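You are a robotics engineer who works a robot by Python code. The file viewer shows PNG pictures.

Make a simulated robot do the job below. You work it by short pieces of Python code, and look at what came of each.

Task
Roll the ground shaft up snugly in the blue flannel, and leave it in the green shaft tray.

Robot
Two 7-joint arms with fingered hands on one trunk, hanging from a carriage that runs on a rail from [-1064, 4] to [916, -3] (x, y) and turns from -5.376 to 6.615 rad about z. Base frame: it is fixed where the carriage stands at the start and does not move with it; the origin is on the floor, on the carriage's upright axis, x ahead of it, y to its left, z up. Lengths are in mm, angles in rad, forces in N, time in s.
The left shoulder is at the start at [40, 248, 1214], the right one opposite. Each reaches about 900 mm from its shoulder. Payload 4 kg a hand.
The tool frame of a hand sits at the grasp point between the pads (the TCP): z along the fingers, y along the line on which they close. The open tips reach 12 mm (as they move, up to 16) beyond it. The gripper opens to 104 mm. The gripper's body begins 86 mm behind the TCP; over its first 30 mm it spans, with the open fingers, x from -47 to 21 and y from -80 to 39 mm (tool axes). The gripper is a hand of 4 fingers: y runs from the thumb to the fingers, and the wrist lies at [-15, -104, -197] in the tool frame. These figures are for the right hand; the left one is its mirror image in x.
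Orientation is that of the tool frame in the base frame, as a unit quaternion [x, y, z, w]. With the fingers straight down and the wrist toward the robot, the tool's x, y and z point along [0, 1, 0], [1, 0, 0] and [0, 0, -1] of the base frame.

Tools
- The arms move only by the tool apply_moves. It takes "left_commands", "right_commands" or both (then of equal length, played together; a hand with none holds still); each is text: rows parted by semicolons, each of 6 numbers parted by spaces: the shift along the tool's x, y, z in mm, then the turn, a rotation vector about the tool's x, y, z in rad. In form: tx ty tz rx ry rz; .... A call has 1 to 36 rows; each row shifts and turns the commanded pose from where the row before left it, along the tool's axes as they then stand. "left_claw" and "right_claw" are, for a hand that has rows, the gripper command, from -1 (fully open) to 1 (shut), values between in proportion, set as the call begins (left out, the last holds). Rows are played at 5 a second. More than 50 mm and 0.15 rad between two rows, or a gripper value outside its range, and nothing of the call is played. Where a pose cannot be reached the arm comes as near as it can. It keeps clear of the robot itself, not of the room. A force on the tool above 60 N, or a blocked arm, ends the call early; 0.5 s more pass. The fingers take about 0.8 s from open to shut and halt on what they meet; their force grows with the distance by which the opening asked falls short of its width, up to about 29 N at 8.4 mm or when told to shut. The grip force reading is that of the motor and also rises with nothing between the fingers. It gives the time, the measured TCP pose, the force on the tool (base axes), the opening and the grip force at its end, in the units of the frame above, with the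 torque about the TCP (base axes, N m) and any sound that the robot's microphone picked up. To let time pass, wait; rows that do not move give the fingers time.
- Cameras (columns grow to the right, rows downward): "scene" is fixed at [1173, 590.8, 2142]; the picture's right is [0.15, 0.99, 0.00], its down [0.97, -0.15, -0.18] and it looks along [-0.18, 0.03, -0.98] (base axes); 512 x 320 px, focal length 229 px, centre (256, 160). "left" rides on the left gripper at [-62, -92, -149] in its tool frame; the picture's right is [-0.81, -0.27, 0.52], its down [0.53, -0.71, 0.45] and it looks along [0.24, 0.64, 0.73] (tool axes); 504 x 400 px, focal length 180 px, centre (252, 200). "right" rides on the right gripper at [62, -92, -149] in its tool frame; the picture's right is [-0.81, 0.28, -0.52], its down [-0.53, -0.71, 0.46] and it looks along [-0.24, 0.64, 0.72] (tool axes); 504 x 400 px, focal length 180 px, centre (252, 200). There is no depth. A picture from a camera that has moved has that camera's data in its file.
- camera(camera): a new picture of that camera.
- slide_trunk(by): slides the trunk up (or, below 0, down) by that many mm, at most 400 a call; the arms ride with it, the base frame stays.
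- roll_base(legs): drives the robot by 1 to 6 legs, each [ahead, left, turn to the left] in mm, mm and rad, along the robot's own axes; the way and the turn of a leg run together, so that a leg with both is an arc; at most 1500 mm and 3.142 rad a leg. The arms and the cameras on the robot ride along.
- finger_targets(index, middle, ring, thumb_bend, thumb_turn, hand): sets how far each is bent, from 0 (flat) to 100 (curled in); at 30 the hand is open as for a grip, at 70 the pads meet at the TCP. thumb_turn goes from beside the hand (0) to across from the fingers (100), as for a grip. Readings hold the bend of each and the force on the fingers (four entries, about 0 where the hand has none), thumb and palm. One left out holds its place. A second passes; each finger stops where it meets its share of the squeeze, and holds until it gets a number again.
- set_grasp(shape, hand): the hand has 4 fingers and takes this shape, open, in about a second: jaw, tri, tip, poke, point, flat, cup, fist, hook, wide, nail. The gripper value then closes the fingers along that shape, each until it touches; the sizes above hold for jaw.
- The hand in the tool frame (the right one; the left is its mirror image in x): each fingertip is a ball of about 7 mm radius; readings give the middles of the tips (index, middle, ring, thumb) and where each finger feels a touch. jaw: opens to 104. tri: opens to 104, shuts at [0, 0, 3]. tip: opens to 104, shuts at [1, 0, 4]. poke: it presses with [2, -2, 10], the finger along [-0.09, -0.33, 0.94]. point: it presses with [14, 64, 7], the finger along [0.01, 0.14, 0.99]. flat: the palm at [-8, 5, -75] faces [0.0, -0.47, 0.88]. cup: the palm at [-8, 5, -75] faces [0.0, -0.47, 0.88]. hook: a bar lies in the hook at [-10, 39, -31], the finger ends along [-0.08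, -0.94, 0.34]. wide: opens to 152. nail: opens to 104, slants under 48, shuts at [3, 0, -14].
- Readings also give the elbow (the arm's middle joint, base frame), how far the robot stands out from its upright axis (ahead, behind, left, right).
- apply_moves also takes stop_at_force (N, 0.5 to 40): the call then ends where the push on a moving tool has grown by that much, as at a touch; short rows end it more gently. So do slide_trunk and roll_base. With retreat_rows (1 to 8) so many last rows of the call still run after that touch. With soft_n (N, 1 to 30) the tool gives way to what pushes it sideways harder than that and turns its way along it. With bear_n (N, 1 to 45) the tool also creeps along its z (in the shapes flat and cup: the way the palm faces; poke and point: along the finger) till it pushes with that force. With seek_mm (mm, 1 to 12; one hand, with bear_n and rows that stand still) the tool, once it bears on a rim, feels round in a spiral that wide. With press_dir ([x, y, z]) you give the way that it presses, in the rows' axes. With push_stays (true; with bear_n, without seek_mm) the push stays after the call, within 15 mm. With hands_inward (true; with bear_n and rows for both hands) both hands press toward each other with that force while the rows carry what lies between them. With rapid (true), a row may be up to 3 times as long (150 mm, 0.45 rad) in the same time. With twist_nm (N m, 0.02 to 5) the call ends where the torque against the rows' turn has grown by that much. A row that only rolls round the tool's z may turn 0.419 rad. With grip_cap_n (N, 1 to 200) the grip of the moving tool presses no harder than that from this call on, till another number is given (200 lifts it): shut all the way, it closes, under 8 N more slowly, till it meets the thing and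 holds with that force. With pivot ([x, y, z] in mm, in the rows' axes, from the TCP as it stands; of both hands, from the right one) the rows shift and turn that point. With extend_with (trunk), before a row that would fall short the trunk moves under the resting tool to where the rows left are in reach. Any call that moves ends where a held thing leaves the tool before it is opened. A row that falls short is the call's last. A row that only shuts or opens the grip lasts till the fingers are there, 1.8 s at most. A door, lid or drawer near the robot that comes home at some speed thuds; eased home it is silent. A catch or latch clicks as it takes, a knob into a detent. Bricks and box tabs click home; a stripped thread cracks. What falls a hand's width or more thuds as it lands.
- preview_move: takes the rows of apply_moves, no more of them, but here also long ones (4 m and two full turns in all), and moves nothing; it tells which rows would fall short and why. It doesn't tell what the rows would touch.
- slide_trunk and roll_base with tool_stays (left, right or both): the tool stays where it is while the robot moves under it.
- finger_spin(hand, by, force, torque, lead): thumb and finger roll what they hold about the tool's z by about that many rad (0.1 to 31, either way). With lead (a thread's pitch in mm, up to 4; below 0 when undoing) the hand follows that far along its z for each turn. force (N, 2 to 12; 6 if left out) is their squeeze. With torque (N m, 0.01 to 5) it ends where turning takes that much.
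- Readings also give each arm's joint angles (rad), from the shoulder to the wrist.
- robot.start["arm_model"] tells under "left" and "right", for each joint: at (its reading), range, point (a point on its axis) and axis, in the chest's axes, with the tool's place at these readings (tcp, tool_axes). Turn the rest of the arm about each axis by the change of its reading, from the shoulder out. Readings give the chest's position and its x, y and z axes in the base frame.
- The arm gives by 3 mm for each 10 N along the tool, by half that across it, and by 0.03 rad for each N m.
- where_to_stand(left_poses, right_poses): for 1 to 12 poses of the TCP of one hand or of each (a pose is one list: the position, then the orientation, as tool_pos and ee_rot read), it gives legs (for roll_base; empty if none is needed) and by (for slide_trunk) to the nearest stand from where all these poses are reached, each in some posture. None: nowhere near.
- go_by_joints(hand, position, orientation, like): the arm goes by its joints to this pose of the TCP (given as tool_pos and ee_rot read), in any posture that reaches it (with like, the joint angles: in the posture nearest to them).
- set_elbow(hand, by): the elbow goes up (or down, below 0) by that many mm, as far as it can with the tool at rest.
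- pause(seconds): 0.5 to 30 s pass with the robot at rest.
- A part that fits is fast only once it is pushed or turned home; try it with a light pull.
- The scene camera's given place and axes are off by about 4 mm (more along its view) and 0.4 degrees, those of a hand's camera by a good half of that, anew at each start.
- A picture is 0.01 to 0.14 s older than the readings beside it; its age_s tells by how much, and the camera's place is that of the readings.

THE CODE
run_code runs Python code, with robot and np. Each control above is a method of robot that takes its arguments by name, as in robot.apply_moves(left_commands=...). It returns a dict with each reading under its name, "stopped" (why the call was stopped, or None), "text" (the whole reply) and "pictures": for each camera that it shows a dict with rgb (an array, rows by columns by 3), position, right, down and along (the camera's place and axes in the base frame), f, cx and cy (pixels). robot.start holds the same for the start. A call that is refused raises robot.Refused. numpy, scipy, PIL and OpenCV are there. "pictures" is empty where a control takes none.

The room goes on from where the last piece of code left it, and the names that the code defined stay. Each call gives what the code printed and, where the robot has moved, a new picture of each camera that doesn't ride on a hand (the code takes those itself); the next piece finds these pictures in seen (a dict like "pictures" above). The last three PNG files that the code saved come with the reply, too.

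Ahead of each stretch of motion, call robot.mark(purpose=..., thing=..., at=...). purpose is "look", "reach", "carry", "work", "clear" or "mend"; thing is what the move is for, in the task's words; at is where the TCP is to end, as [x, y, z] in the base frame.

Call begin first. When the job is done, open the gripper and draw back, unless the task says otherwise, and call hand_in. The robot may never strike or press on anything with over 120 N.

Request:
begin()

```text
The code runs in /workdir/runs/start0.
clock: 0.0
left_tool_pos: [312.5, 415.1, 1128.9]
left_ee_rot: [0.707, 0.708, 0.0, 0.001]
left_wrist_force: [-0.4, 1.2, -0.2]
left_wrist_torque: [0.01, 0.0, -0.02]
left_opening: 103.6
left_grip_force: 0.0
left_shape: jaw
left_bend: [30.0, 30.0, 30.0, 30.0, 97.0]
left_finger forces: [0.0, 0.0, 0.0, 0.1, 0.0, 0.1]
left_fingertips: [[-5.4, 58.1, 2.7], [10.6, 58.5, 3.6], [28.0, 59.8, -0.7], [0.1, -58.0, 2.4]]
left_joint angles: [1.166, 2.309, -0.88, 2.505, 1.822, -0.956, 0.358]
left_elbow: [-139.0, 499.1, 1312.4]
right_tool_pos: [584.7, 82.9, 1034.6]
right_ee_rot: [0.708, 0.706, 0.0, 0.0]
right_wrist_force: [0.1, -0.2, 0.2]
right_wrist_torque: [-0.01, -0.03, 0.03]
right_opening: 103.7
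right_grip_force: 0.1
right_shape: jaw
right_bend: [30.0, 30.0, 30.0, 30.0, 97.0]
right_finger forces: [0.0, 0.1, 0.0, 0.1, 0.1, 0.1]
right_fingertips: [[5.8, 57.9, 3.1], [-10.0, 58.6, 4.1], [-28.4, 58.5, 0.3], [0.1, -58.8, 1.9]]
right_joint angles: [1.74, 0.141, -1.723, 1.477, -2.033, 1.328, -1.71]
right_elbow: [360.8, -261.5, 1266.6]
trunk travel left (down, up): [-336.0, 427.0]
robot x, y, heading: [0.2, 2.2, 0.001]
stands out: [661.0, 206.0, 580.0, 329.0]
chest position: [0.3, 0.5, 1214.8]
chest axes: [[1.0, 0.0, 0.0], [0.0, 1.0, 0.0], [0.0, 0.0, 1.0]]
at 0 s; pictures: scene
```

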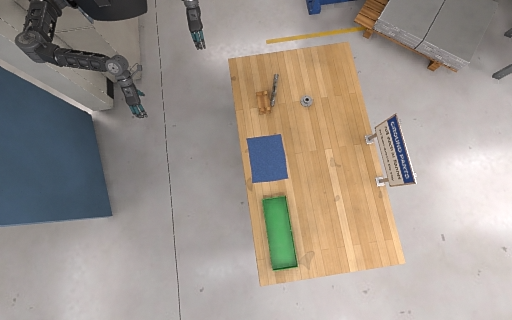

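```python
from PIL import Image
import cv2
print(robot.start.keys())
p=robot.start['pictures']['scene']
print({k:v for k,v in p.items() if k!='rgb'})
im=Image.fromarray(p['rgb'])
im.crop((210,30,430,300)).resize((220*5,270*5),Image.BICUBIC).save('s0.png')
for c in ['left','right']:
    r=robot.camera(camera=c)
    q=r['pictures'][c]
    print({k:v for k,v in q.items() if k!='rgb'})
    Image.fromarray(q['rgb']).resize((1008,800),Image.BICUBIC).save(c+'0.png')
print(robot.start['arm_model'])
```

```text
dict_keys(['stopped', 'text', 'clock', 'left_tool_pos', 'left_ee_rot', 'left_wrist_force', 'left_wrist_torque', 'left_opening', 'left_grip_force', 'left_shape', 'left_bend', 'left_finger forces', 'left_fingertips', 'left_joint angles', 'left_elbow', 'right_tool_pos', 'right_ee_rot', 'right_wrist_force', 'right_wrist_torque', 'right_opening', 'right_grip_force', 'right_shape', 'right_bend', 'right_finger forces', 'right_fingertips', 'right_joint angles', 'right_elbow', 'trunk travel left (down, up)', 'robot x, y, heading', 'stands out', 'chest position', 'chest axes', 'pictures', 'arm_model'])
{'position': array([1173. ,  590.8, 2142. ]), 'right': array([0.1506, 0.9886, 0.    ]), 'down': array([ 0.9716, -0.1481, -0.1845]), 'along': array([-0.1824,  0.0278, -0.9828]), 'f': 229.4, 'cx': 256.0, 'cy': 160.0, 'age_s': 0.086}
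{'position': array([ 219.2,  353.4, 1277.7]), 'right': array([-0.2736, -0.8108, -0.5174]), 'down': array([-0.7137,  0.5318, -0.4559]), 'along': array([ 0.6448,  0.2444, -0.7242]), 'f': 179.9, 'cx': 252.0, 'cy': 200.0, 'age_s': 0.111}
{'position': array([ 492.1,  145.4, 1182.4]), 'right': array([ 0.2734, -0.8105,  0.5182]), 'down': array([-0.7148, -0.5317, -0.4544]), 'along': array([ 0.6437, -0.2461, -0.7247]), 'f': 179.9, 'cx': 252.0, 'cy': 200.0, 'age_s': 0.103}
{'left': {'at': [1.16518, 2.30959, -0.87965, 2.50455, 1.82247, -0.95661, 0.35814], 'range': [[-1.15192, 2.96706], [-0.40143, 2.56563], [-2.56563, 2.56563], [0.03491, 2.51327], [-2.86234, 2.86234], [-2.00713, 2.00713], [-3.00197, 3.00197]], 'point': [[40.0, 176.5, 0.0], [40.0, 248.3, 0.0], [-20.2, 320.2, 25.9], [-136.9, 504.1, 97.3], [-21.3, 498.3, 111.2], [207.8, 430.0, 111.5], [240.9, 430.1, 67.6]], 'axis': [[0.0, -1.0, 0.0], [0.3945, 0.0, 0.9189], [0.6188, -0.7393, -0.2657], [0.1291, 0.4293, -0.8939], [-0.9583, 0.2857, -0.0012], [-0.279, -0.9367, -0.2116], [-0.6026, -0.0008, 0.7981]], 'slides': [False, False, False, False, False, False, False], 'tcp': [312.4, 415.2, -85.6], 'tool_axes': [[-0.0008, 1.0, 0.0004], [1.0, 0.0008, 0.0009], [0.0009, 0.0004, -1.0]]}, 'right': {'at': [1.74044, 0.1405, -1.72334, 1.47637, -2.03313, 1.3282, -1.7106], 'range': [[-1.15192, 2.96706], [-0.40143, 2.56563], [-2.56563, 2.56563], [0.03491, 2.51327], [-2.86234, 2.86234], [-2.00713, 2.00713], [-3.00197, 3.00197]], 'point': [[40.0, -176.5, 0.0], [40.0, -248.3, 0.0], [135.0, -261.9, 16.3], [361.7, -263.6, 50.4], [419.6, -162.6, 43.4], [480.2, 67.1, 17.1], [513.3, 67.1, -26.8]], 'axis': [[0.0, -1.0, 0.0], [0.1688, 0.0, -0.9857], [0.9759, -0.1401, 0.1671], [-0.1458, 0.1505, 0.9778], [0.2535, 0.9611, -0.1101], [-0.7908, 0.1403, -0.5958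], [0.6017, -0.0003, -0.7987]], 'slides': [False, False, False, False, False, False, False], 'tcp': [584.6, 82.0, -180.1], 'tool_axes': [[0.001, 1.0, 0.0004], [1.0, -0.001, -0.0002], [-0.0002, 0.0004, -1.0]]}}
at 0 s; pictures: s0.png, left0.png, right0.png
```

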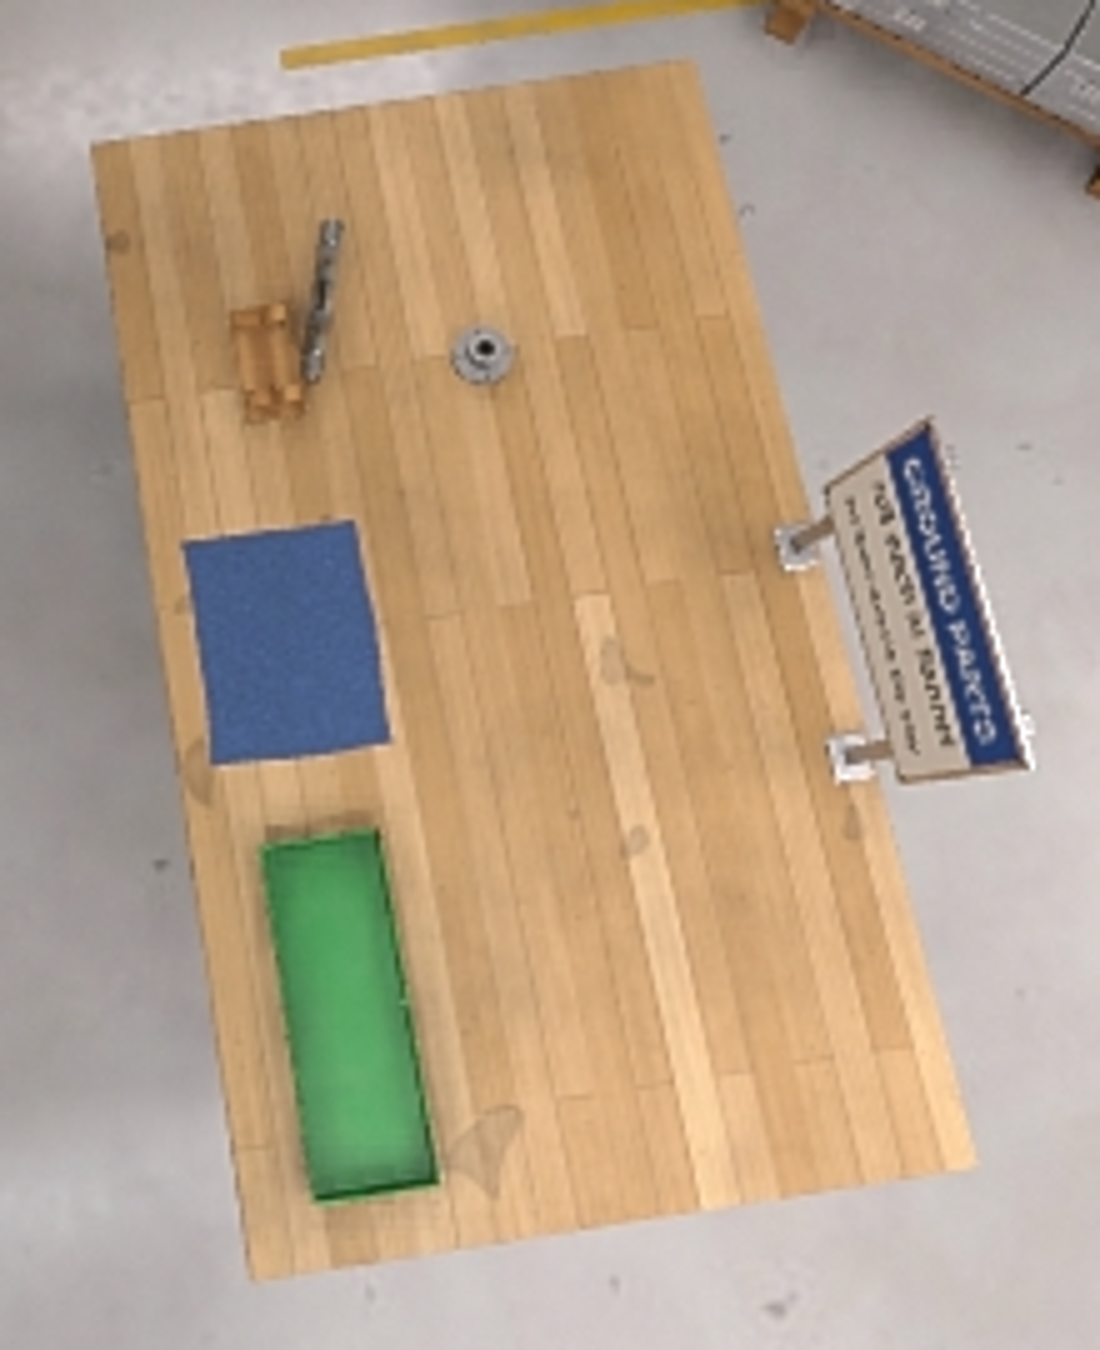

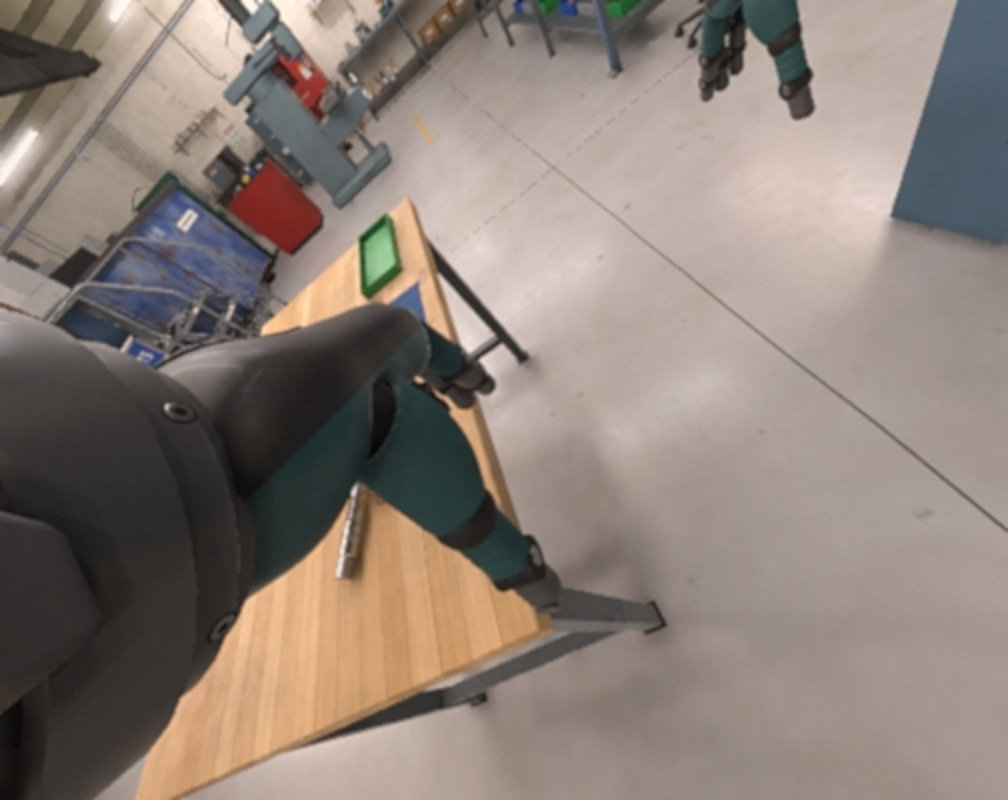

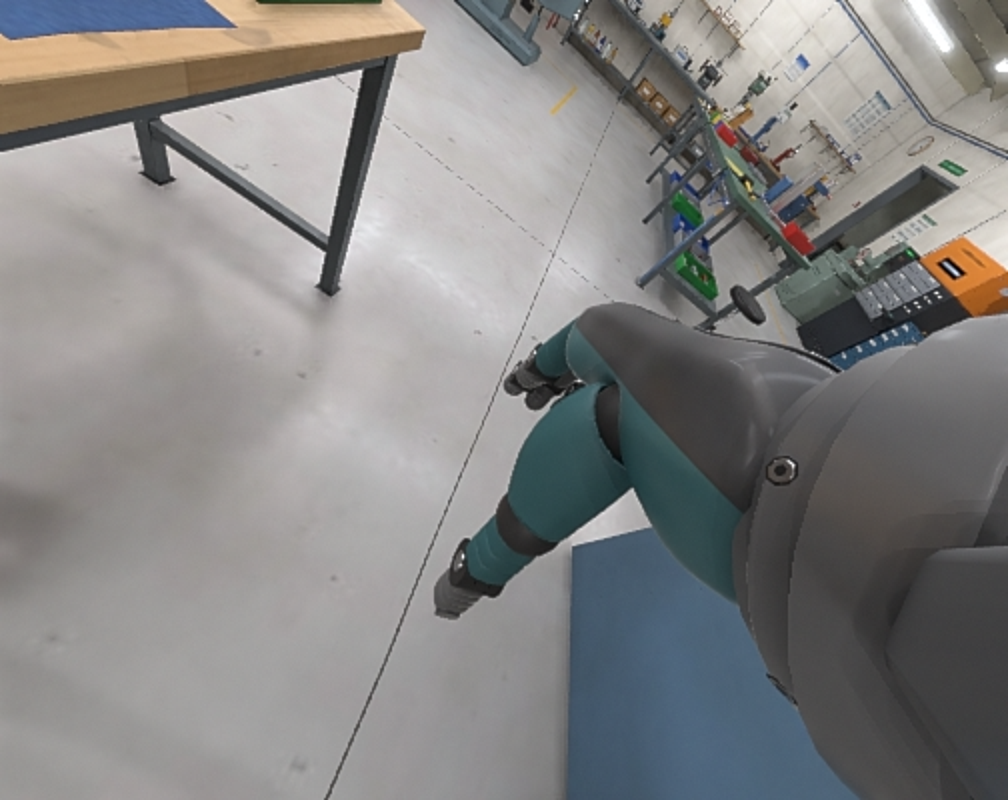

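```python
from scipy.spatial.transform import Rotation as R
S0=robot.start['pictures']['scene']
L0=robot.camera(camera='left')['pictures']['left']
R0=robot.camera(camera='right')['pictures']['right']
def ray(p,u,v):
    d=np.array(p['along'])+np.array(p['right'])*(u-p['cx'])/p['f']+np.array(p['down'])*(v-p['cy'])/p['f']
    return np.array(p['position'],float),d/np.linalg.norm(d)
def onz(p,u,v,z):
    o,d=ray(p,u,v); return o+d*(z-o[2])/d[2]
def proj(p,X):
    X=np.asarray(X,float)-p['position']
    z=X@p['along']
    return np.stack([p['cx']+p['f']*(X@p['right'])/z,p['cy']+p['f']*(X@p['down'])/z],-1)
def tri(*rs):
    A=np.zeros((3,3));b=np.zeros(3)
    for o,d in rs:
        M=np.eye(3)-np.outer(d,d);A+=M;b+=M@o
    X=np.linalg.solve(A,b)
    return X,[round(float(np.linalg.norm(np.cross(X-o,d))),1) for o,d in rs]
def sc(u,v): return 210+u/5,30+v/5
print(tri(ray(S0,*sc(92,145)),ray(L0,549/2,628/2)))
print(tri(ray(S0,*sc(252,1281)),ray(L0,408/2,198/2),ray(R0,424/2,32/2)))
print(tri(ray(S0,*sc(183,542)),ray(R0,10/2,39/2)))
print(tri(ray(S0,*sc(212,766)),ray(R0,237/2,27/2),ray(L0,419/2,282/2)))
print(tri(ray(S0,*sc(333,220)),ray(L0,342/2,577/2)))
def crop(p,box,k,name):
    im=Image.fromarray(p['rgb']).crop(box); im.resize((im.width*k,im.height*k),Image.BICUBIC).save(name)
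crop(S0,(245,65,325,125),12,'a.png')
crop(S0,(365,105,425,195),12,'b.png')
crop(L0,(150,90,290,330),5,'c.png')
```

```text
(array([278.94122245, 548.5734467 , 852.99714474]), [6.3, 6.3])
(array([1590.55668885,  549.20004167,  870.45368589]), [1.5, 3.9, 4.5])
(array([805.01334822, 591.73947187, 870.6192151 ]), [1.0, 1.0])
(array([1064.26522444,  586.72160975,  872.73395421]), [1.1, 1.9, 0.9])
(array([444.08766829, 825.5368291 , 891.08203963]), [1.2, 1.2])
at 0 s; pictures: a.png, b.png, c.png
```

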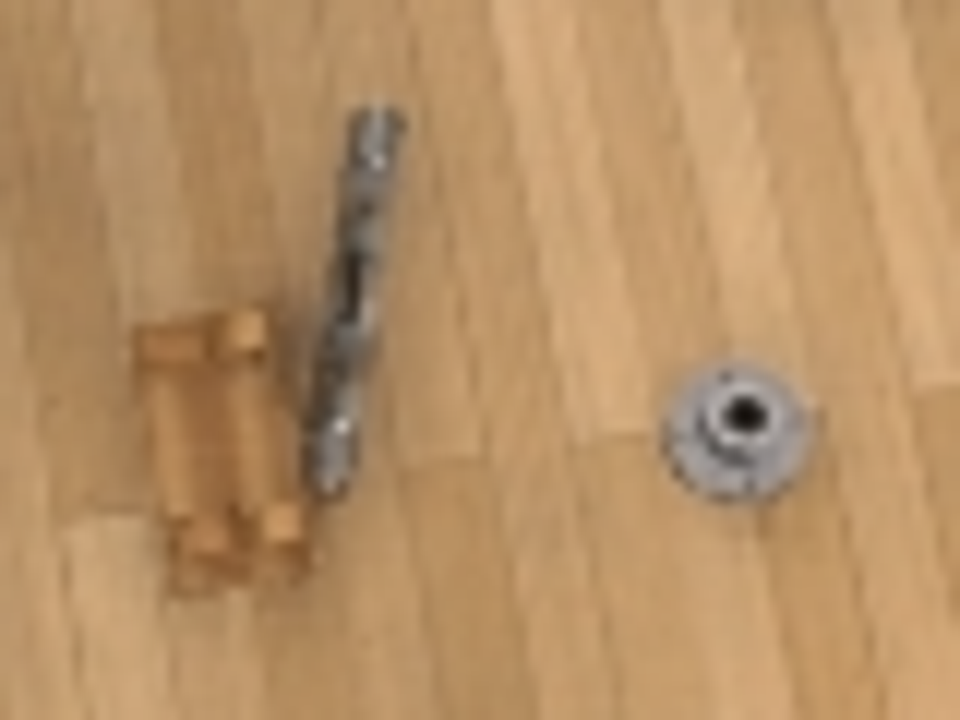

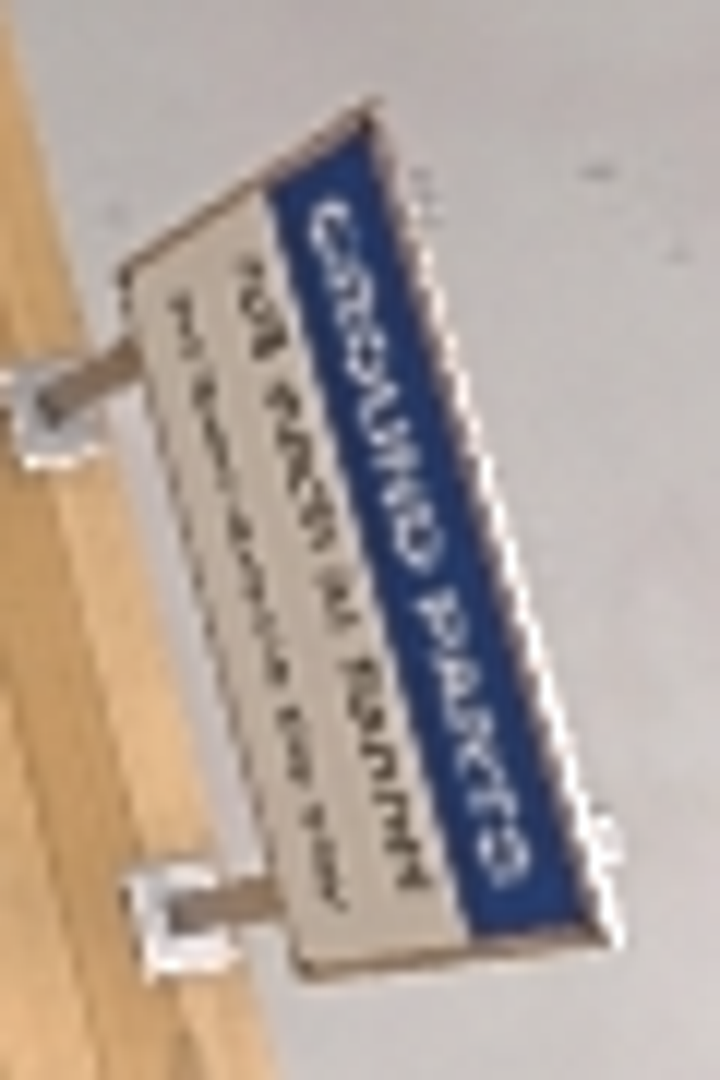

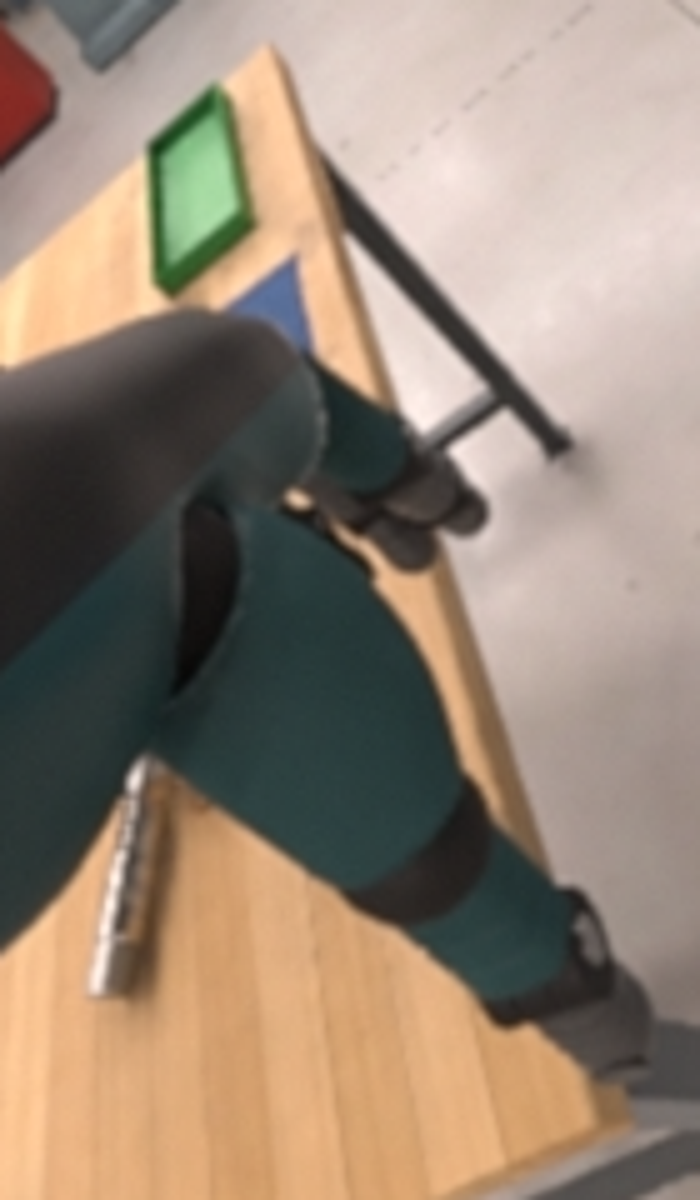

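```python
np.set_printoptions(precision=1,suppress=True)
ZB=871
for n,(u,v),z in [('bench',(92,145),ZB),('bench',(697,62),ZB),('bench',(975,1165),ZB),('bench',(252,1281),ZB),
 ('cloth',(183,542),ZB),('cloth',(355,520),ZB),('cloth',(391,742),ZB),('cloth',(212,766),ZB),
 ('tray',(262,847),ZB+35),('tray',(379,829),ZB+35),('tray',(440,1185),ZB+35),('tray',(313,1204),ZB+35),('flange',(484,357),ZB+10)]:
    print(n,onz(S0,*sc(u,v),z))
def sa(u,v): return 245+u/12,65+v/12
for n,(u,v),z in [('shaft',(378,108),ZB+12),('shaft',(328,495),ZB+12),('sl',(325,300),ZB+12),('sr',(380,308),ZB+12),('rest',(135,328),ZB+30),('rest',(265,312),ZB+30),('rest',(312,575),ZB),('rest',(172,595),ZB),('rest',(303,505),ZB+30)]:
    print(n,onz(S0,*sa(u,v),z))
def lc(u,v): return 150+u/5,90+v/5
print(tri(ray(S0,*sc(262,847)),ray(L0,*lc(251,213))))
print(tri(ray(S0,*sc(379,829)),ray(L0,*lc(158,276))))
print(tri(ray(S0,*sc(440,1185)),ray(L0,*lc(146,148))))
print(tri(ray(S0,*sc(313,1204)),ray(L0,*lc(217,85))))
print(onz(L0,*lc(90,992),ZB+12),onz(L0,*lc(126,996),ZB+12),onz(L0,*lc(145,760),ZB+12))
crop(S0,(240,125,310,280),8,'a.png')
crop(R0,(0,0,252,80),5,'b.png')
```

```text
bench [287.3 554.2 871. ]
bench [ 287.  1315.2  871. ]
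bench [1592.4 1310.5  871. ]
bench [1589.1  550.1  871. ]
cloth [804.3 592.4 871. ]
cloth [808.2 792.1 871. ]
cloth [1066.8  787.9  871. ]
cloth [1063.2  587.4  871. ]
tray [1159.2  627.3  906. ]
tray [1159.3  753.4  906. ]
tray [1518.   752.4  906. ]
tray [1516.4  622.9  906. ]
flange [637.6 974.3 881. ]
shaft [438.3 827.4 883. ]
shaft [637.9 768.9 883. ]
sl [536.6 784.2 883. ]
sr [544.9 810.3 883. ]
rest [546.3 687.8 901. ]
rest [547.5 751.5 901. ]
rest [672.7 756.  871. ]
rest [672.6 686.8 871. ]
rest [648.8 753.6 901. ]
(array([1160.3,  623. ,  893.3]), [4.8, 4.8])
(array([1161.2,  748. ,  905.6]), [5.8, 5.8])
(array([1518.5,  755.5,  901.6]), [2.7, 2.7])
(array([1517. ,  625.6,  901.4]), [2.7, 2.7])
[454.8 847.3 883. ] [439.8 815.7 883. ] [593.9 797.  883. ]
at 0 s; pictures: a.png, b.png
```

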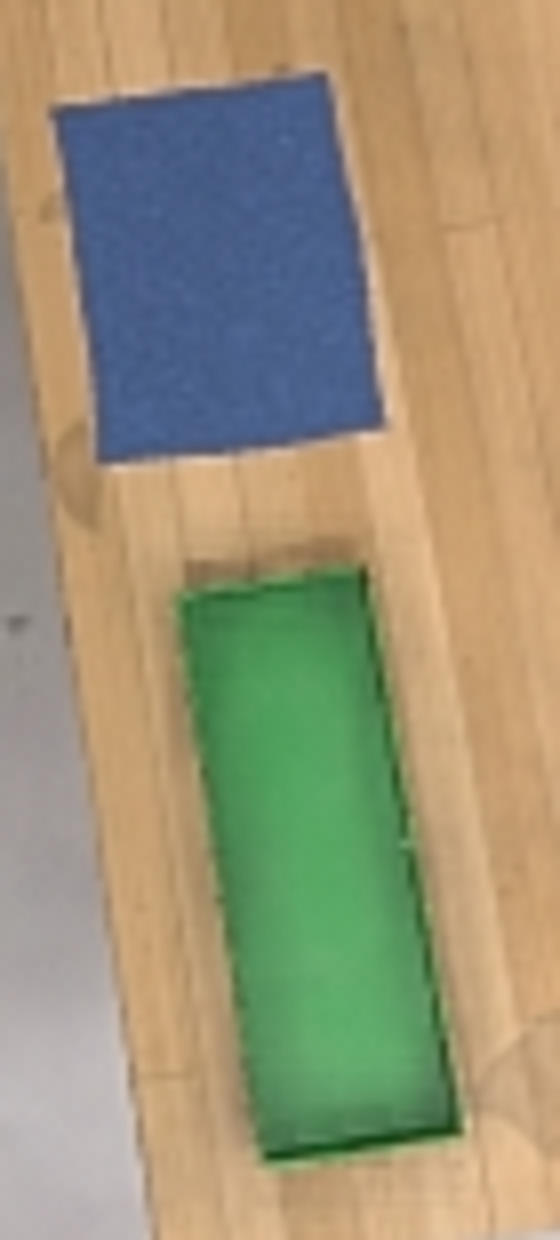

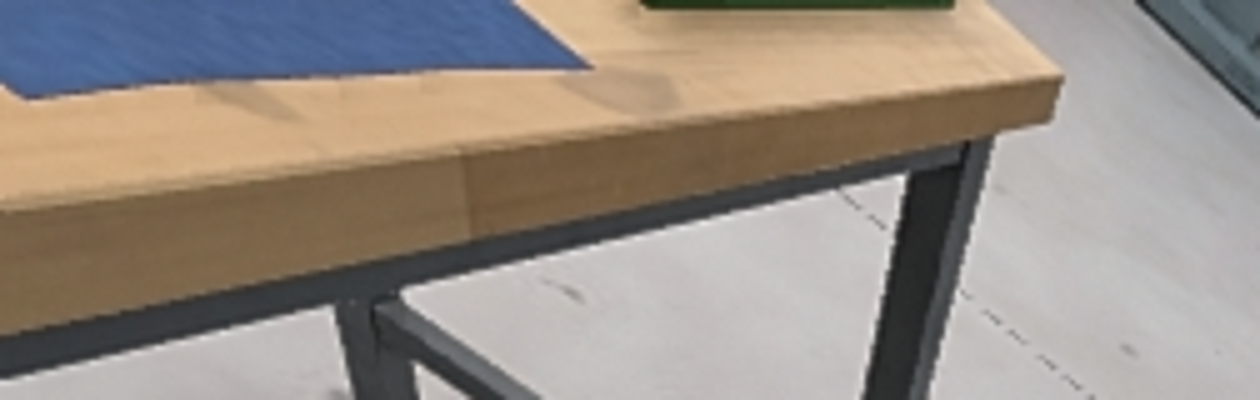

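```python
import time
last=robot.start
def pose(h,r=None):
    r=r or last
    return np.array(r[h+'_tool_pos'],float),R.from_quat(r[h+'_ee_rot'])
def down(yaw,tilt=0.0):
    # tool y along the heading 'yaw'; tilt>0 swings the fingers forward (along tool y)
    y=np.array([np.cos(yaw),np.sin(yaw),0]);z=np.array([0,0,-1.]);x=np.cross(y,z)
    return R.from_matrix(np.stack([x,y,z],1))*R.from_rotvec([-tilt,0,0])
def rows_of(p0,r0,poses):
    out=[];p,r=p0,r0
    for q,s in poses:
        t=r.inv().apply(q-p);w=(r.inv()*s).as_rotvec()
        out.append(' '.join('%.2f'%a for a in t)+' '+' '.join('%.4f'%a for a in w));p,r=q,s
    return '; '.join(out)
from scipy.spatial.transform import Slerp
def bez(P,t):
    P=[np.array(a,float) for a in P]
    while len(P)>1: P=[a*(1-t)+b*t for a,b in zip(P[:-1],P[1:])]
    return P[0]
def curve(P,r0,r1,n,ease=True,rot_end=1.0):
    sl=Slerp([0,1],R.concatenate([r0,r1]))
    tt=np.linspace(0,1,200);pts=np.array([bez(P,t) for t in tt])
    s=np.r_[0,np.cumsum(np.linalg.norm(np.diff(pts,axis=0),axis=1))+1e-9*np.arange(1,200)];s/=s[-1]
    out=[]
    for i in range(1,n+1):
        u=i/n
        if ease: u=0.45*u+0.55*(3*u*u-2*u**3)
        out.append((bez(P,np.interp(u,s,tt)),sl(min(1,u/rot_end))))
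    return out
def brief(r,hs=('left','right')):
    print('t',r['clock'],'stopped',r['stopped'])
    for h in hs:
        print(h,'pos',r[h+'_tool_pos'],'q',r[h+'_ee_rot'],'F',r[h+'_wrist_force'],'T',r[h+'_wrist_torque'],'open',r[h+'_opening'],'grip',r[h+'_grip_force'])
        print('   bend',r[h+'_bend'],'ff',r[h+'_finger forces'],'tips',r[h+'_fingertips'])
        print('   joints',r[h+'_joint angles'],'elbow',r[h+'_elbow'])
def P7(p,r): return [float(a) for a in p]+[float(a) for a in r.as_quat()]
print(robot.where_to_stand(left_poses=[P7([538,798,882],down(1.286))]))
print(robot.where_to_stand(left_poses=[P7([860,590,882],down(1.3)),P7([860,680,900],down(1.3))],right_poses=[P7([1010,590,882],down(1.84)),P7([1010,680,900],down(1.84))]))
print(tri(ray(S0,111,216),ray(L0,892/2,215/2),ray(R0,573/2,546/2)))
```

```text
{'stopped': None, 'text': 'legs: [[228.4, -0.8, 0.0]]\nby: 0.0', 'legs': [[228.4, -0.8, 0.0]], 'by': 0.0, 'pictures': {}}
{'stopped': None, 'text': 'legs: [[753.4, -2.7, 0.0], [0.0, 0.0, 1.571]]\nby: -100.0', 'legs': [[753.4, -2.7, 0.0], [0.0, 0.0, 1.571]], 'by': -100.0, 'pictures': {}}
(array([1085.2, -739. ,    6.7]), [12.7, 3.3, 11.2])
at 0 s; pictures: scene
```

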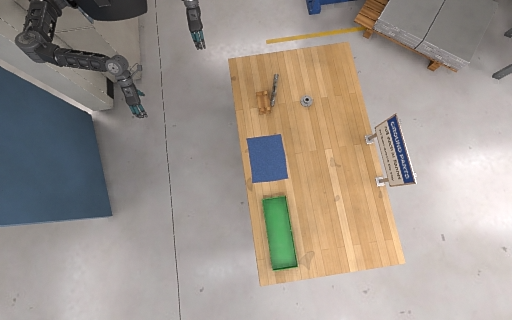

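```python
robot.mark(purpose='reach',thing='ground shaft',at=[538,798,882])
last=robot.roll_base(legs=[[614,-420,1.2]])
print(last['text'])
L1=robot.camera(camera='left')['pictures']['left']
R1=robot.camera(camera='right')['pictures']['right']
crop(L1,(0,0,504,400),2,'a.png');crop(R1,(0,0,504,400),2,'b.png')
```

```text
clock: 4.3
left_tool_pos: [439.8, 439.0, 1128.1]
left_ee_rot: [0.185, 0.983, 0.0, 0.001]
left_wrist_force: [-0.4, -0.9, -0.2]
left_wrist_torque: [0.03, -0.03, -0.04]
left_opening: 103.6
left_grip_force: 0.1
left_shape: jaw
left_bend: [30.0, 30.0, 30.0, 30.0, 97.0]
left_finger forces: [0.0, 0.0, 0.1, 0.1, 0.0, 0.0]
left_fingertips: [[-5.4, 58.1, 2.7], [10.6, 58.5, 3.6], [28.0, 59.8, -0.7], [0.1, -58.0, 2.4]]
left_joint angles: [1.166, 2.309, -0.88, 2.505, 1.822, -0.956, 0.358]
left_elbow: [195.9, 49.6, 1312.7]
right_tool_pos: [850.7, 571.3, 1033.6]
right_ee_rot: [0.186, 0.983, 0.0, 0.0]
right_wrist_force: [-0.1, -0.7, 0.2]
right_wrist_torque: [-0.01, -0.03, -0.03]
right_opening: 103.7
right_grip_force: 0.0
right_shape: jaw
right_bend: [30.0, 30.0, 30.0, 30.0, 97.0]
right_finger forces: [0.1, 0.0, 0.1, 0.1, 0.0, 0.1]
right_fingertips: [[5.8, 57.9, 3.1], [-10.0, 58.6, 4.1], [-28.4, 58.5, 0.3], [0.1, -58.8, 1.9]]
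right_joint angles: [1.74, 0.14, -1.723, 1.477, -2.033, 1.328, -1.71]
right_elbow: [1094.0, 240.8, 1266.3]
trunk travel left (down, up): [-336.0, 427.0]
robot x, y, heading: [721.0, -1.3, 1.206]
stands out: [660.0, 206.0, 580.0, 329.0]
chest position: [714.8, -2.2, 1213.6]
chest axes: [[0.3638, 0.9315, -0.0002], [-0.9315, 0.3638, 0.0002], [0.0003, 0.0001, 1.0]]
cut short: leg 1
at 4 s; pictures: scene, a.png, b.png
```

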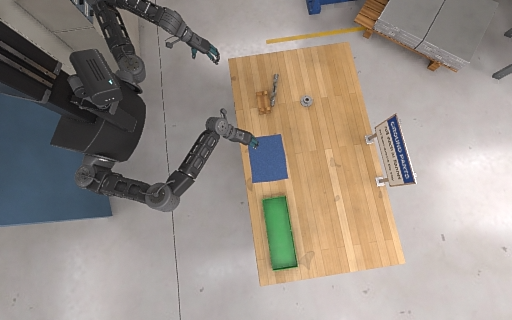

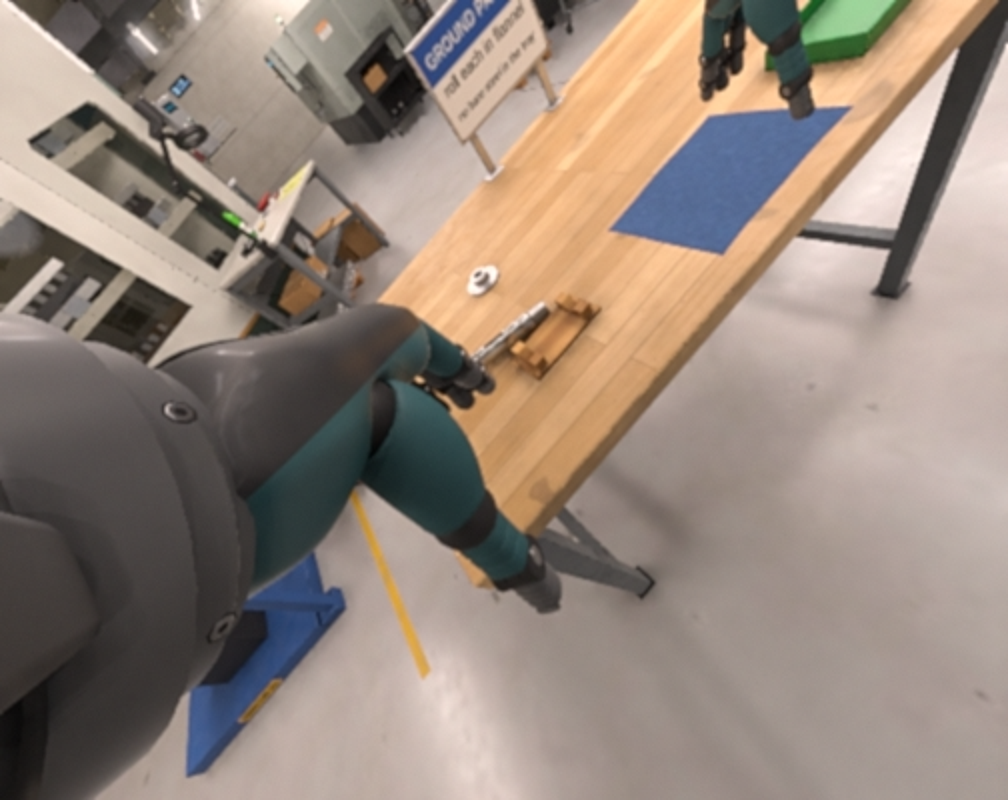

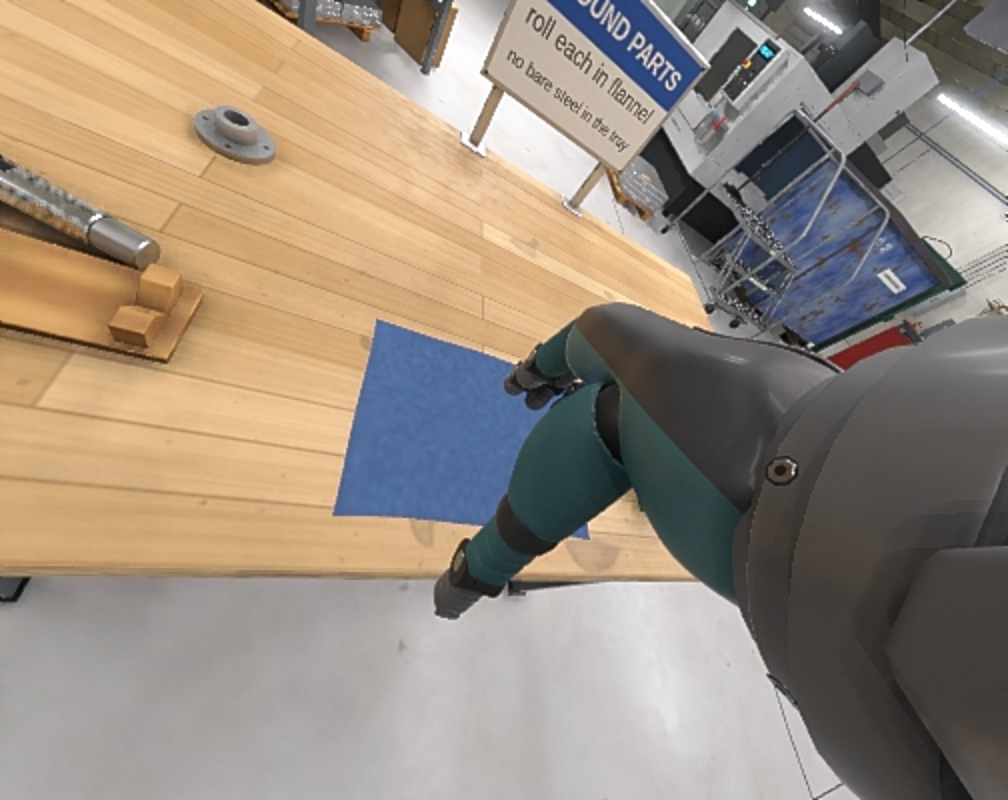

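```python
S1=seen['scene']
crop(R1,(0,60,120,200),8,'a.png');crop(L1,(220,125,320,205),10,'b.png')
print(tri(ray(S0,*sc(183,542)),ray(R1,334/2,515/2),ray(L1,723/2,254/2)))
print(tri(ray(S0,*sc(355,520)),ray(R1,377/2,320/2),ray(L1,611/2,229/2)))
print(tri(ray(S0,*sc(212,766)),ray(R1,589/2,540/2),ray(L1,852/2,106/2)))
print(tri(ray(S0,*sc(391,742)),ray(L1,709/2,116/2)))
print(tri(ray(R1,334/2,515/2),ray(L1,723/2,254/2)))
print(tri(ray(R1,377/2,320/2),ray(L1,611/2,229/2)))
print(tri(ray(R1,589/2,540/2),ray(L1,852/2,106/2)))
```

```text
(array([801.2, 588.8, 870.2]), [4.6, 7.6, 3.9])
(array([805.8, 791.3, 870.5]), [2.3, 4.7, 3.2])
(array([1062.3,  585. ,  871.9]), [2.6, 7.5, 5.3])
(array([1065.5,  789.9,  872.5]), [2.7, 2.7])
(array([794.3, 581.5, 883.9]), [3.0, 3.0])
(array([799.8, 779.7, 881.8]), [1.5, 1.5])
(array([1035. ,  574.8,  894.6]), [4.0, 4.0])
at 4 s; pictures: a.png, b.png
```

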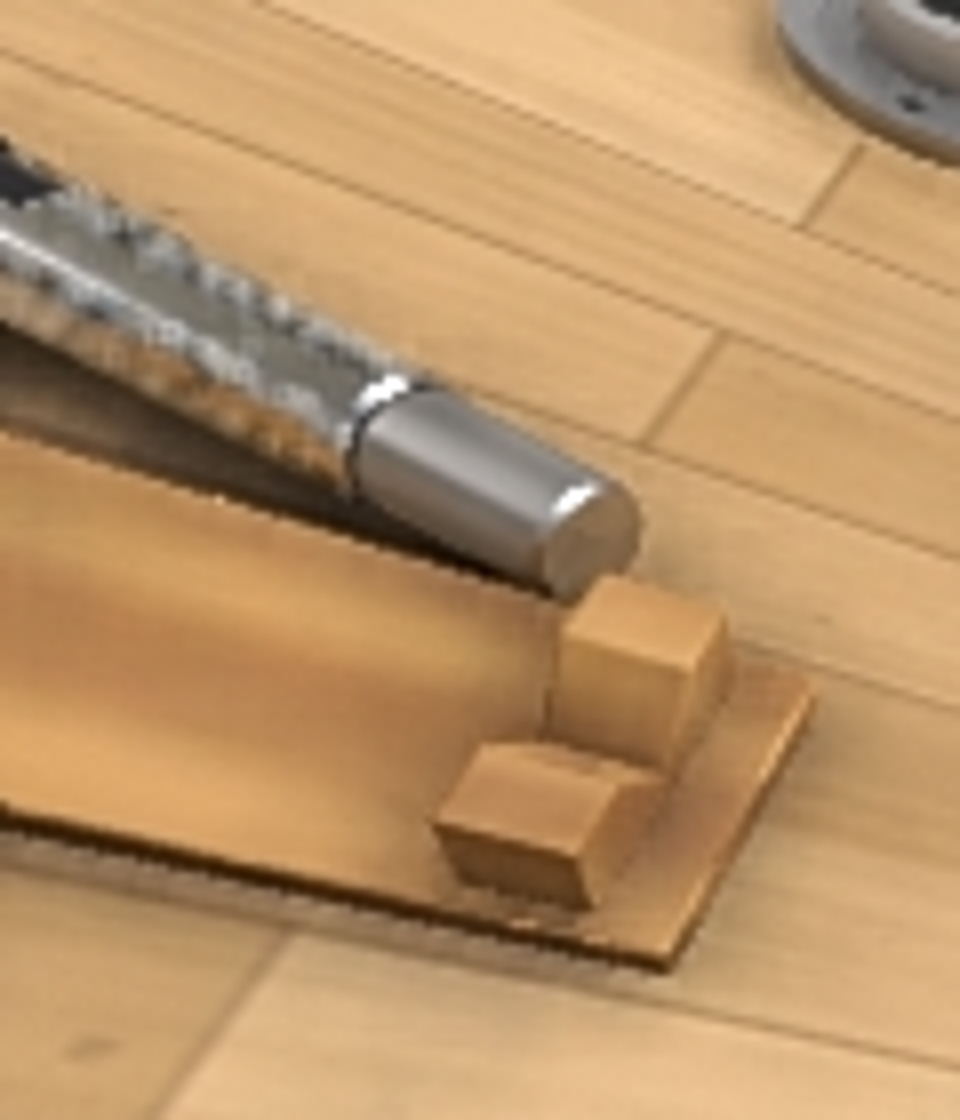

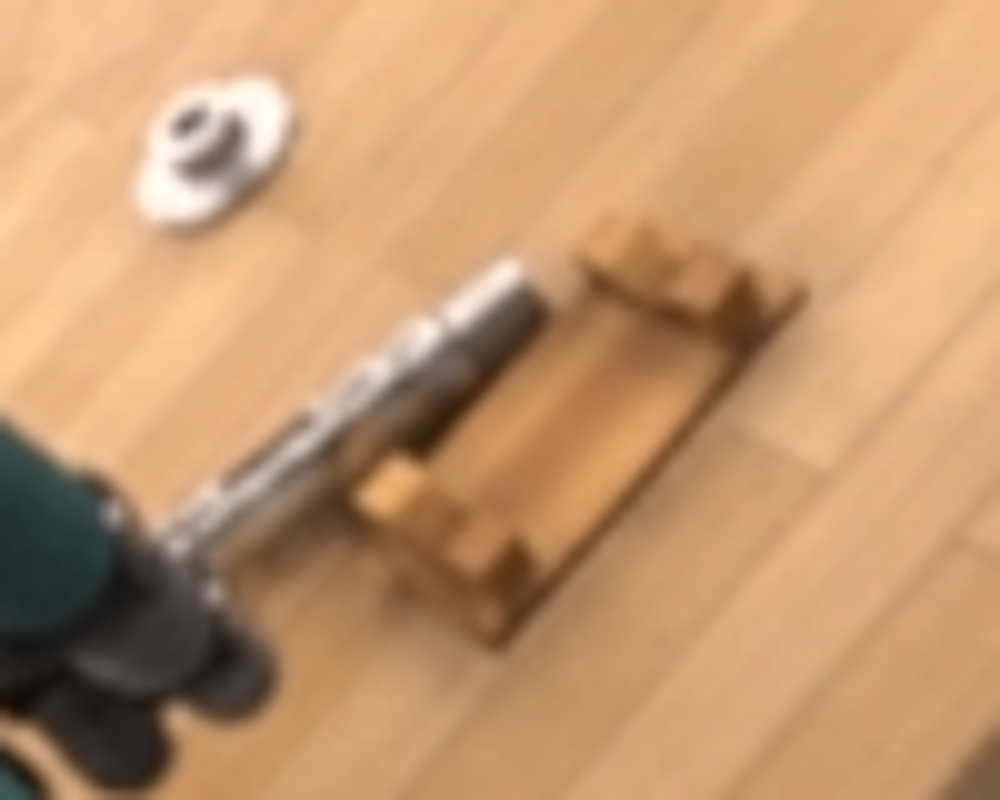

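```python
p0,r0=pose('left')
tg=np.array([537,797,955.]);rg=down(1.286)
ps=curve([p0,[520,750,1090],tg],r0,rg,13)
cmd=rows_of(p0,r0,ps)
pv=robot.preview_move(left_commands=cmd);print(pv['text'])
```

```text
every row is in reach
left fingertips at the last pose, as now bent (base frame): [[560.0, 852.0, 953.0], [544.0, 858.0, 952.0], [528.0, 863.0, 956.0], [522.0, 741.0, 954.0]]
at 4 s; pictures: scene
```

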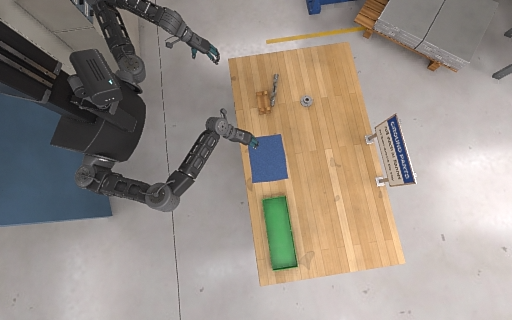

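```python
robot.mark(purpose='reach',thing='ground shaft',at=[537,797,882])
last=robot.apply_moves(left_commands=cmd,left_claw=0.05)
brief(last,['left']);print(last['pictures'].keys(),last['chest position'])
def cam(c): return robot.camera(camera=c)['pictures'][c]
L2=cam('left');R2=cam('right')
crop(L2,(0,0,504,400),2,'a.png');crop(L2,(200,150,400,400),5,'b.png')
```

```text
t 7.3 stopped None
left pos [540.2, 800.4, 956.1] q [0.143, 0.99, 0.001, -0.003] F [0.1, -0.5, -0.3] T [-0.03, -0.02, -0.03] open 49.6 grip 0.0
   bend [51.0, 51.0, 51.0, 50.0, 100.0] ff [0.0, 0.0, 0.0, 0.0, 0.0, 0.0] tips [[-6.3, 32.6, 4.1], [11.0, 31.9, 4.0], [27.2, 33.9, -0.5], [0.1, -33.8, 3.5]]
   joints [0.948, 0.906, -0.74, 1.269, 0.946, -1.117, 0.276] elbow [340.3, 391.1, 1106.9]
dict_keys([]) [715.3, -2.0, 1213.5]
at 7 s; pictures: scene, a.png, b.png
```

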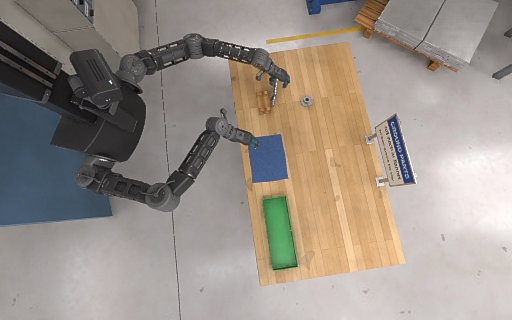

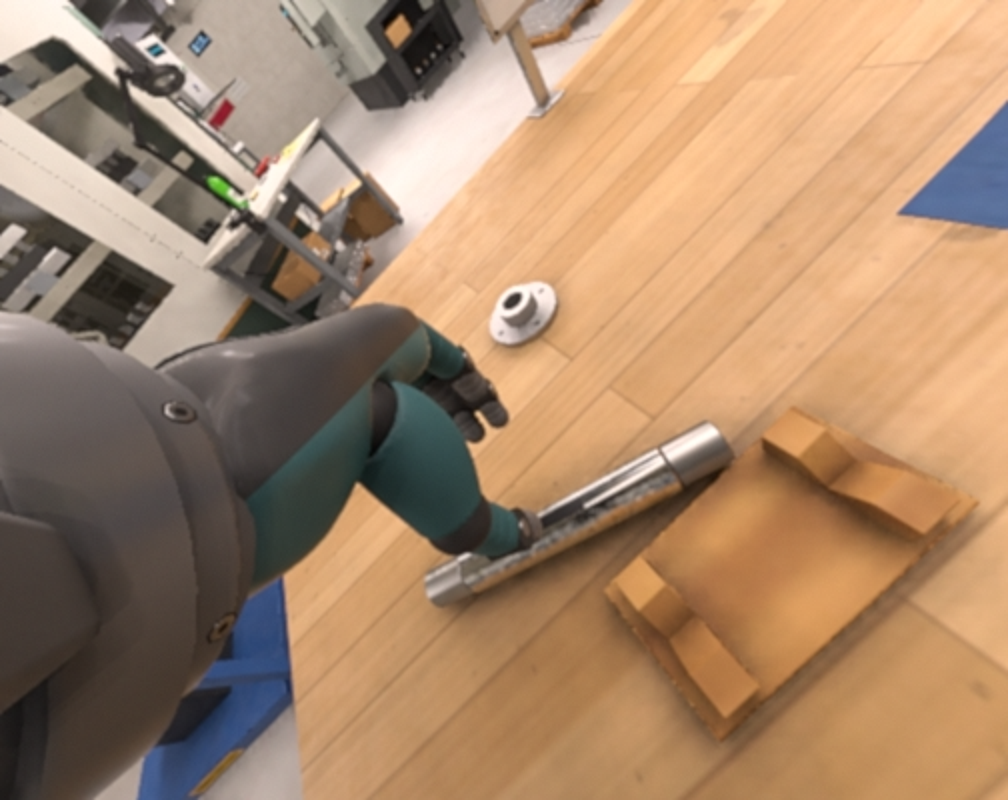

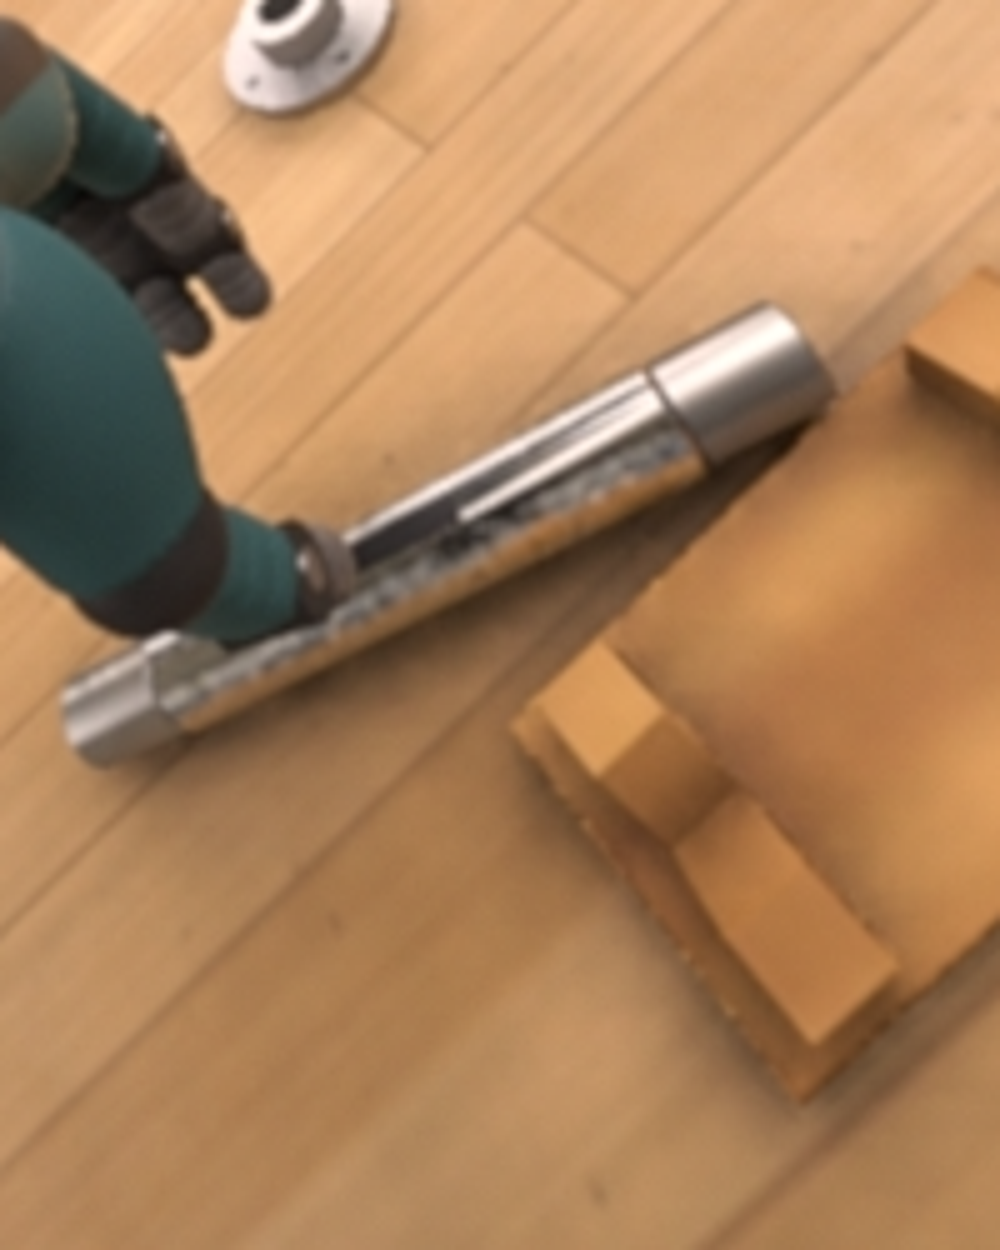

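```python
from scipy.optimize import least_squares
def lb(u,v): return 200+u/5,150+v/5
def rb(u,v): return u/8,60+v/8
# plank joints seen in L2 and R1
print(tri(ray(L2,*lb(528,222)),ray(R1,179/2,203/2)))
print(tri(ray(L2,*lb(630,297)),ray(R1,161/2,232/2)))
print(tri(ray(L2,*lb(425,150)),ray(R1,*rb(803,228))))
print(tri(ray(L2,898/2,213/2),ray(R1,377/2,320/2),ray(S0,*sc(355,520))))
def linedist(o,d,a,u):
    n=np.cross(d,u);n/=np.linalg.norm(n);return abs((o-a)@n)
obs=[(L2,lb(345,537)),(L2,lb(645,372)),(L2,lb(190,735)),(L2,lb(710,468)),(L2,lb(150,642)),(L2,lb(450,608))]
for zb in (868,871,874):
    def res(x):
        a=np.array([538,x[0],zb+x[2]]);u=np.array([np.cos(x[1]),np.sin(x[1]),0])
        return [linedist(*ray(p,*uv),a,u)-x[2] for p,uv in obs]
    s=least_squares(res,[798,-0.28,12]);print(zb,s.x[0],round(s.x[1],3),s.x[2],np.array(res(s.x)))
    z=zb+s.x[2]
    e1=onz(L2,*lb(798,350),z);e0=onz(L2,*lb(81,730),z);print(e0,e1,(e0+e1)/2,np.linalg.norm(e1-e0))
print('rest',onz(L2,*lb(512,722),ZB+5),onz(L2,*lb(532,700),ZB+25),onz(L2,*lb(600,642),ZB+25))
print('shaft end R1',onz(R1,*rb(592,545),ZB+12))
print(tri(ray(L2,*lb(798,350)),ray(R1,*rb(592,545))))
```

```text
(array([618.3, 837.8, 879.8]), [0.1, 0.1])
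(array([618.6, 800.8, 876.5]), [0.6, 0.6])
(array([618.1, 887.9, 875.8]), [0.5, 0.5])
(array([806.2, 788.2, 872.2]), [4.1, 4.9, 4.3])
868 787.7943220515193 -0.289 13.108574886048546 [-0.2 -0.1 -0.2 -0.6  0.3  0.9]
[423.1 823.5 881.1] [630.9 761.5 881.1] [527.  792.5 881.1] 216.86010562228378
871 786.7174804516699 -0.289 12.942643559193428 [-0.2 -0.1 -0.2 -0.6  0.3  0.9]
[425.  821.8 883.9] [630.2 760.6 883.9] [527.6 791.2 883.9] 214.1150409933628
874 785.6406388513859 -0.289 12.776712232060966 [-0.2 -0.1 -0.2 -0.6  0.3  0.8]
[426.9 820.1 886.8] [629.5 759.7 886.8] [528.2 789.9 886.8] 211.36997636471062
rest [524.  748.7 876. ] [534.5 744.1 896. ] [553.4 743.1 896. ]
shaft end R1 [623.7 764.6 883. ]
(array([627.8, 757.8, 891.7]), [0.5, 0.5])
at 7 s; pictures: none, as the robot has not moved
```

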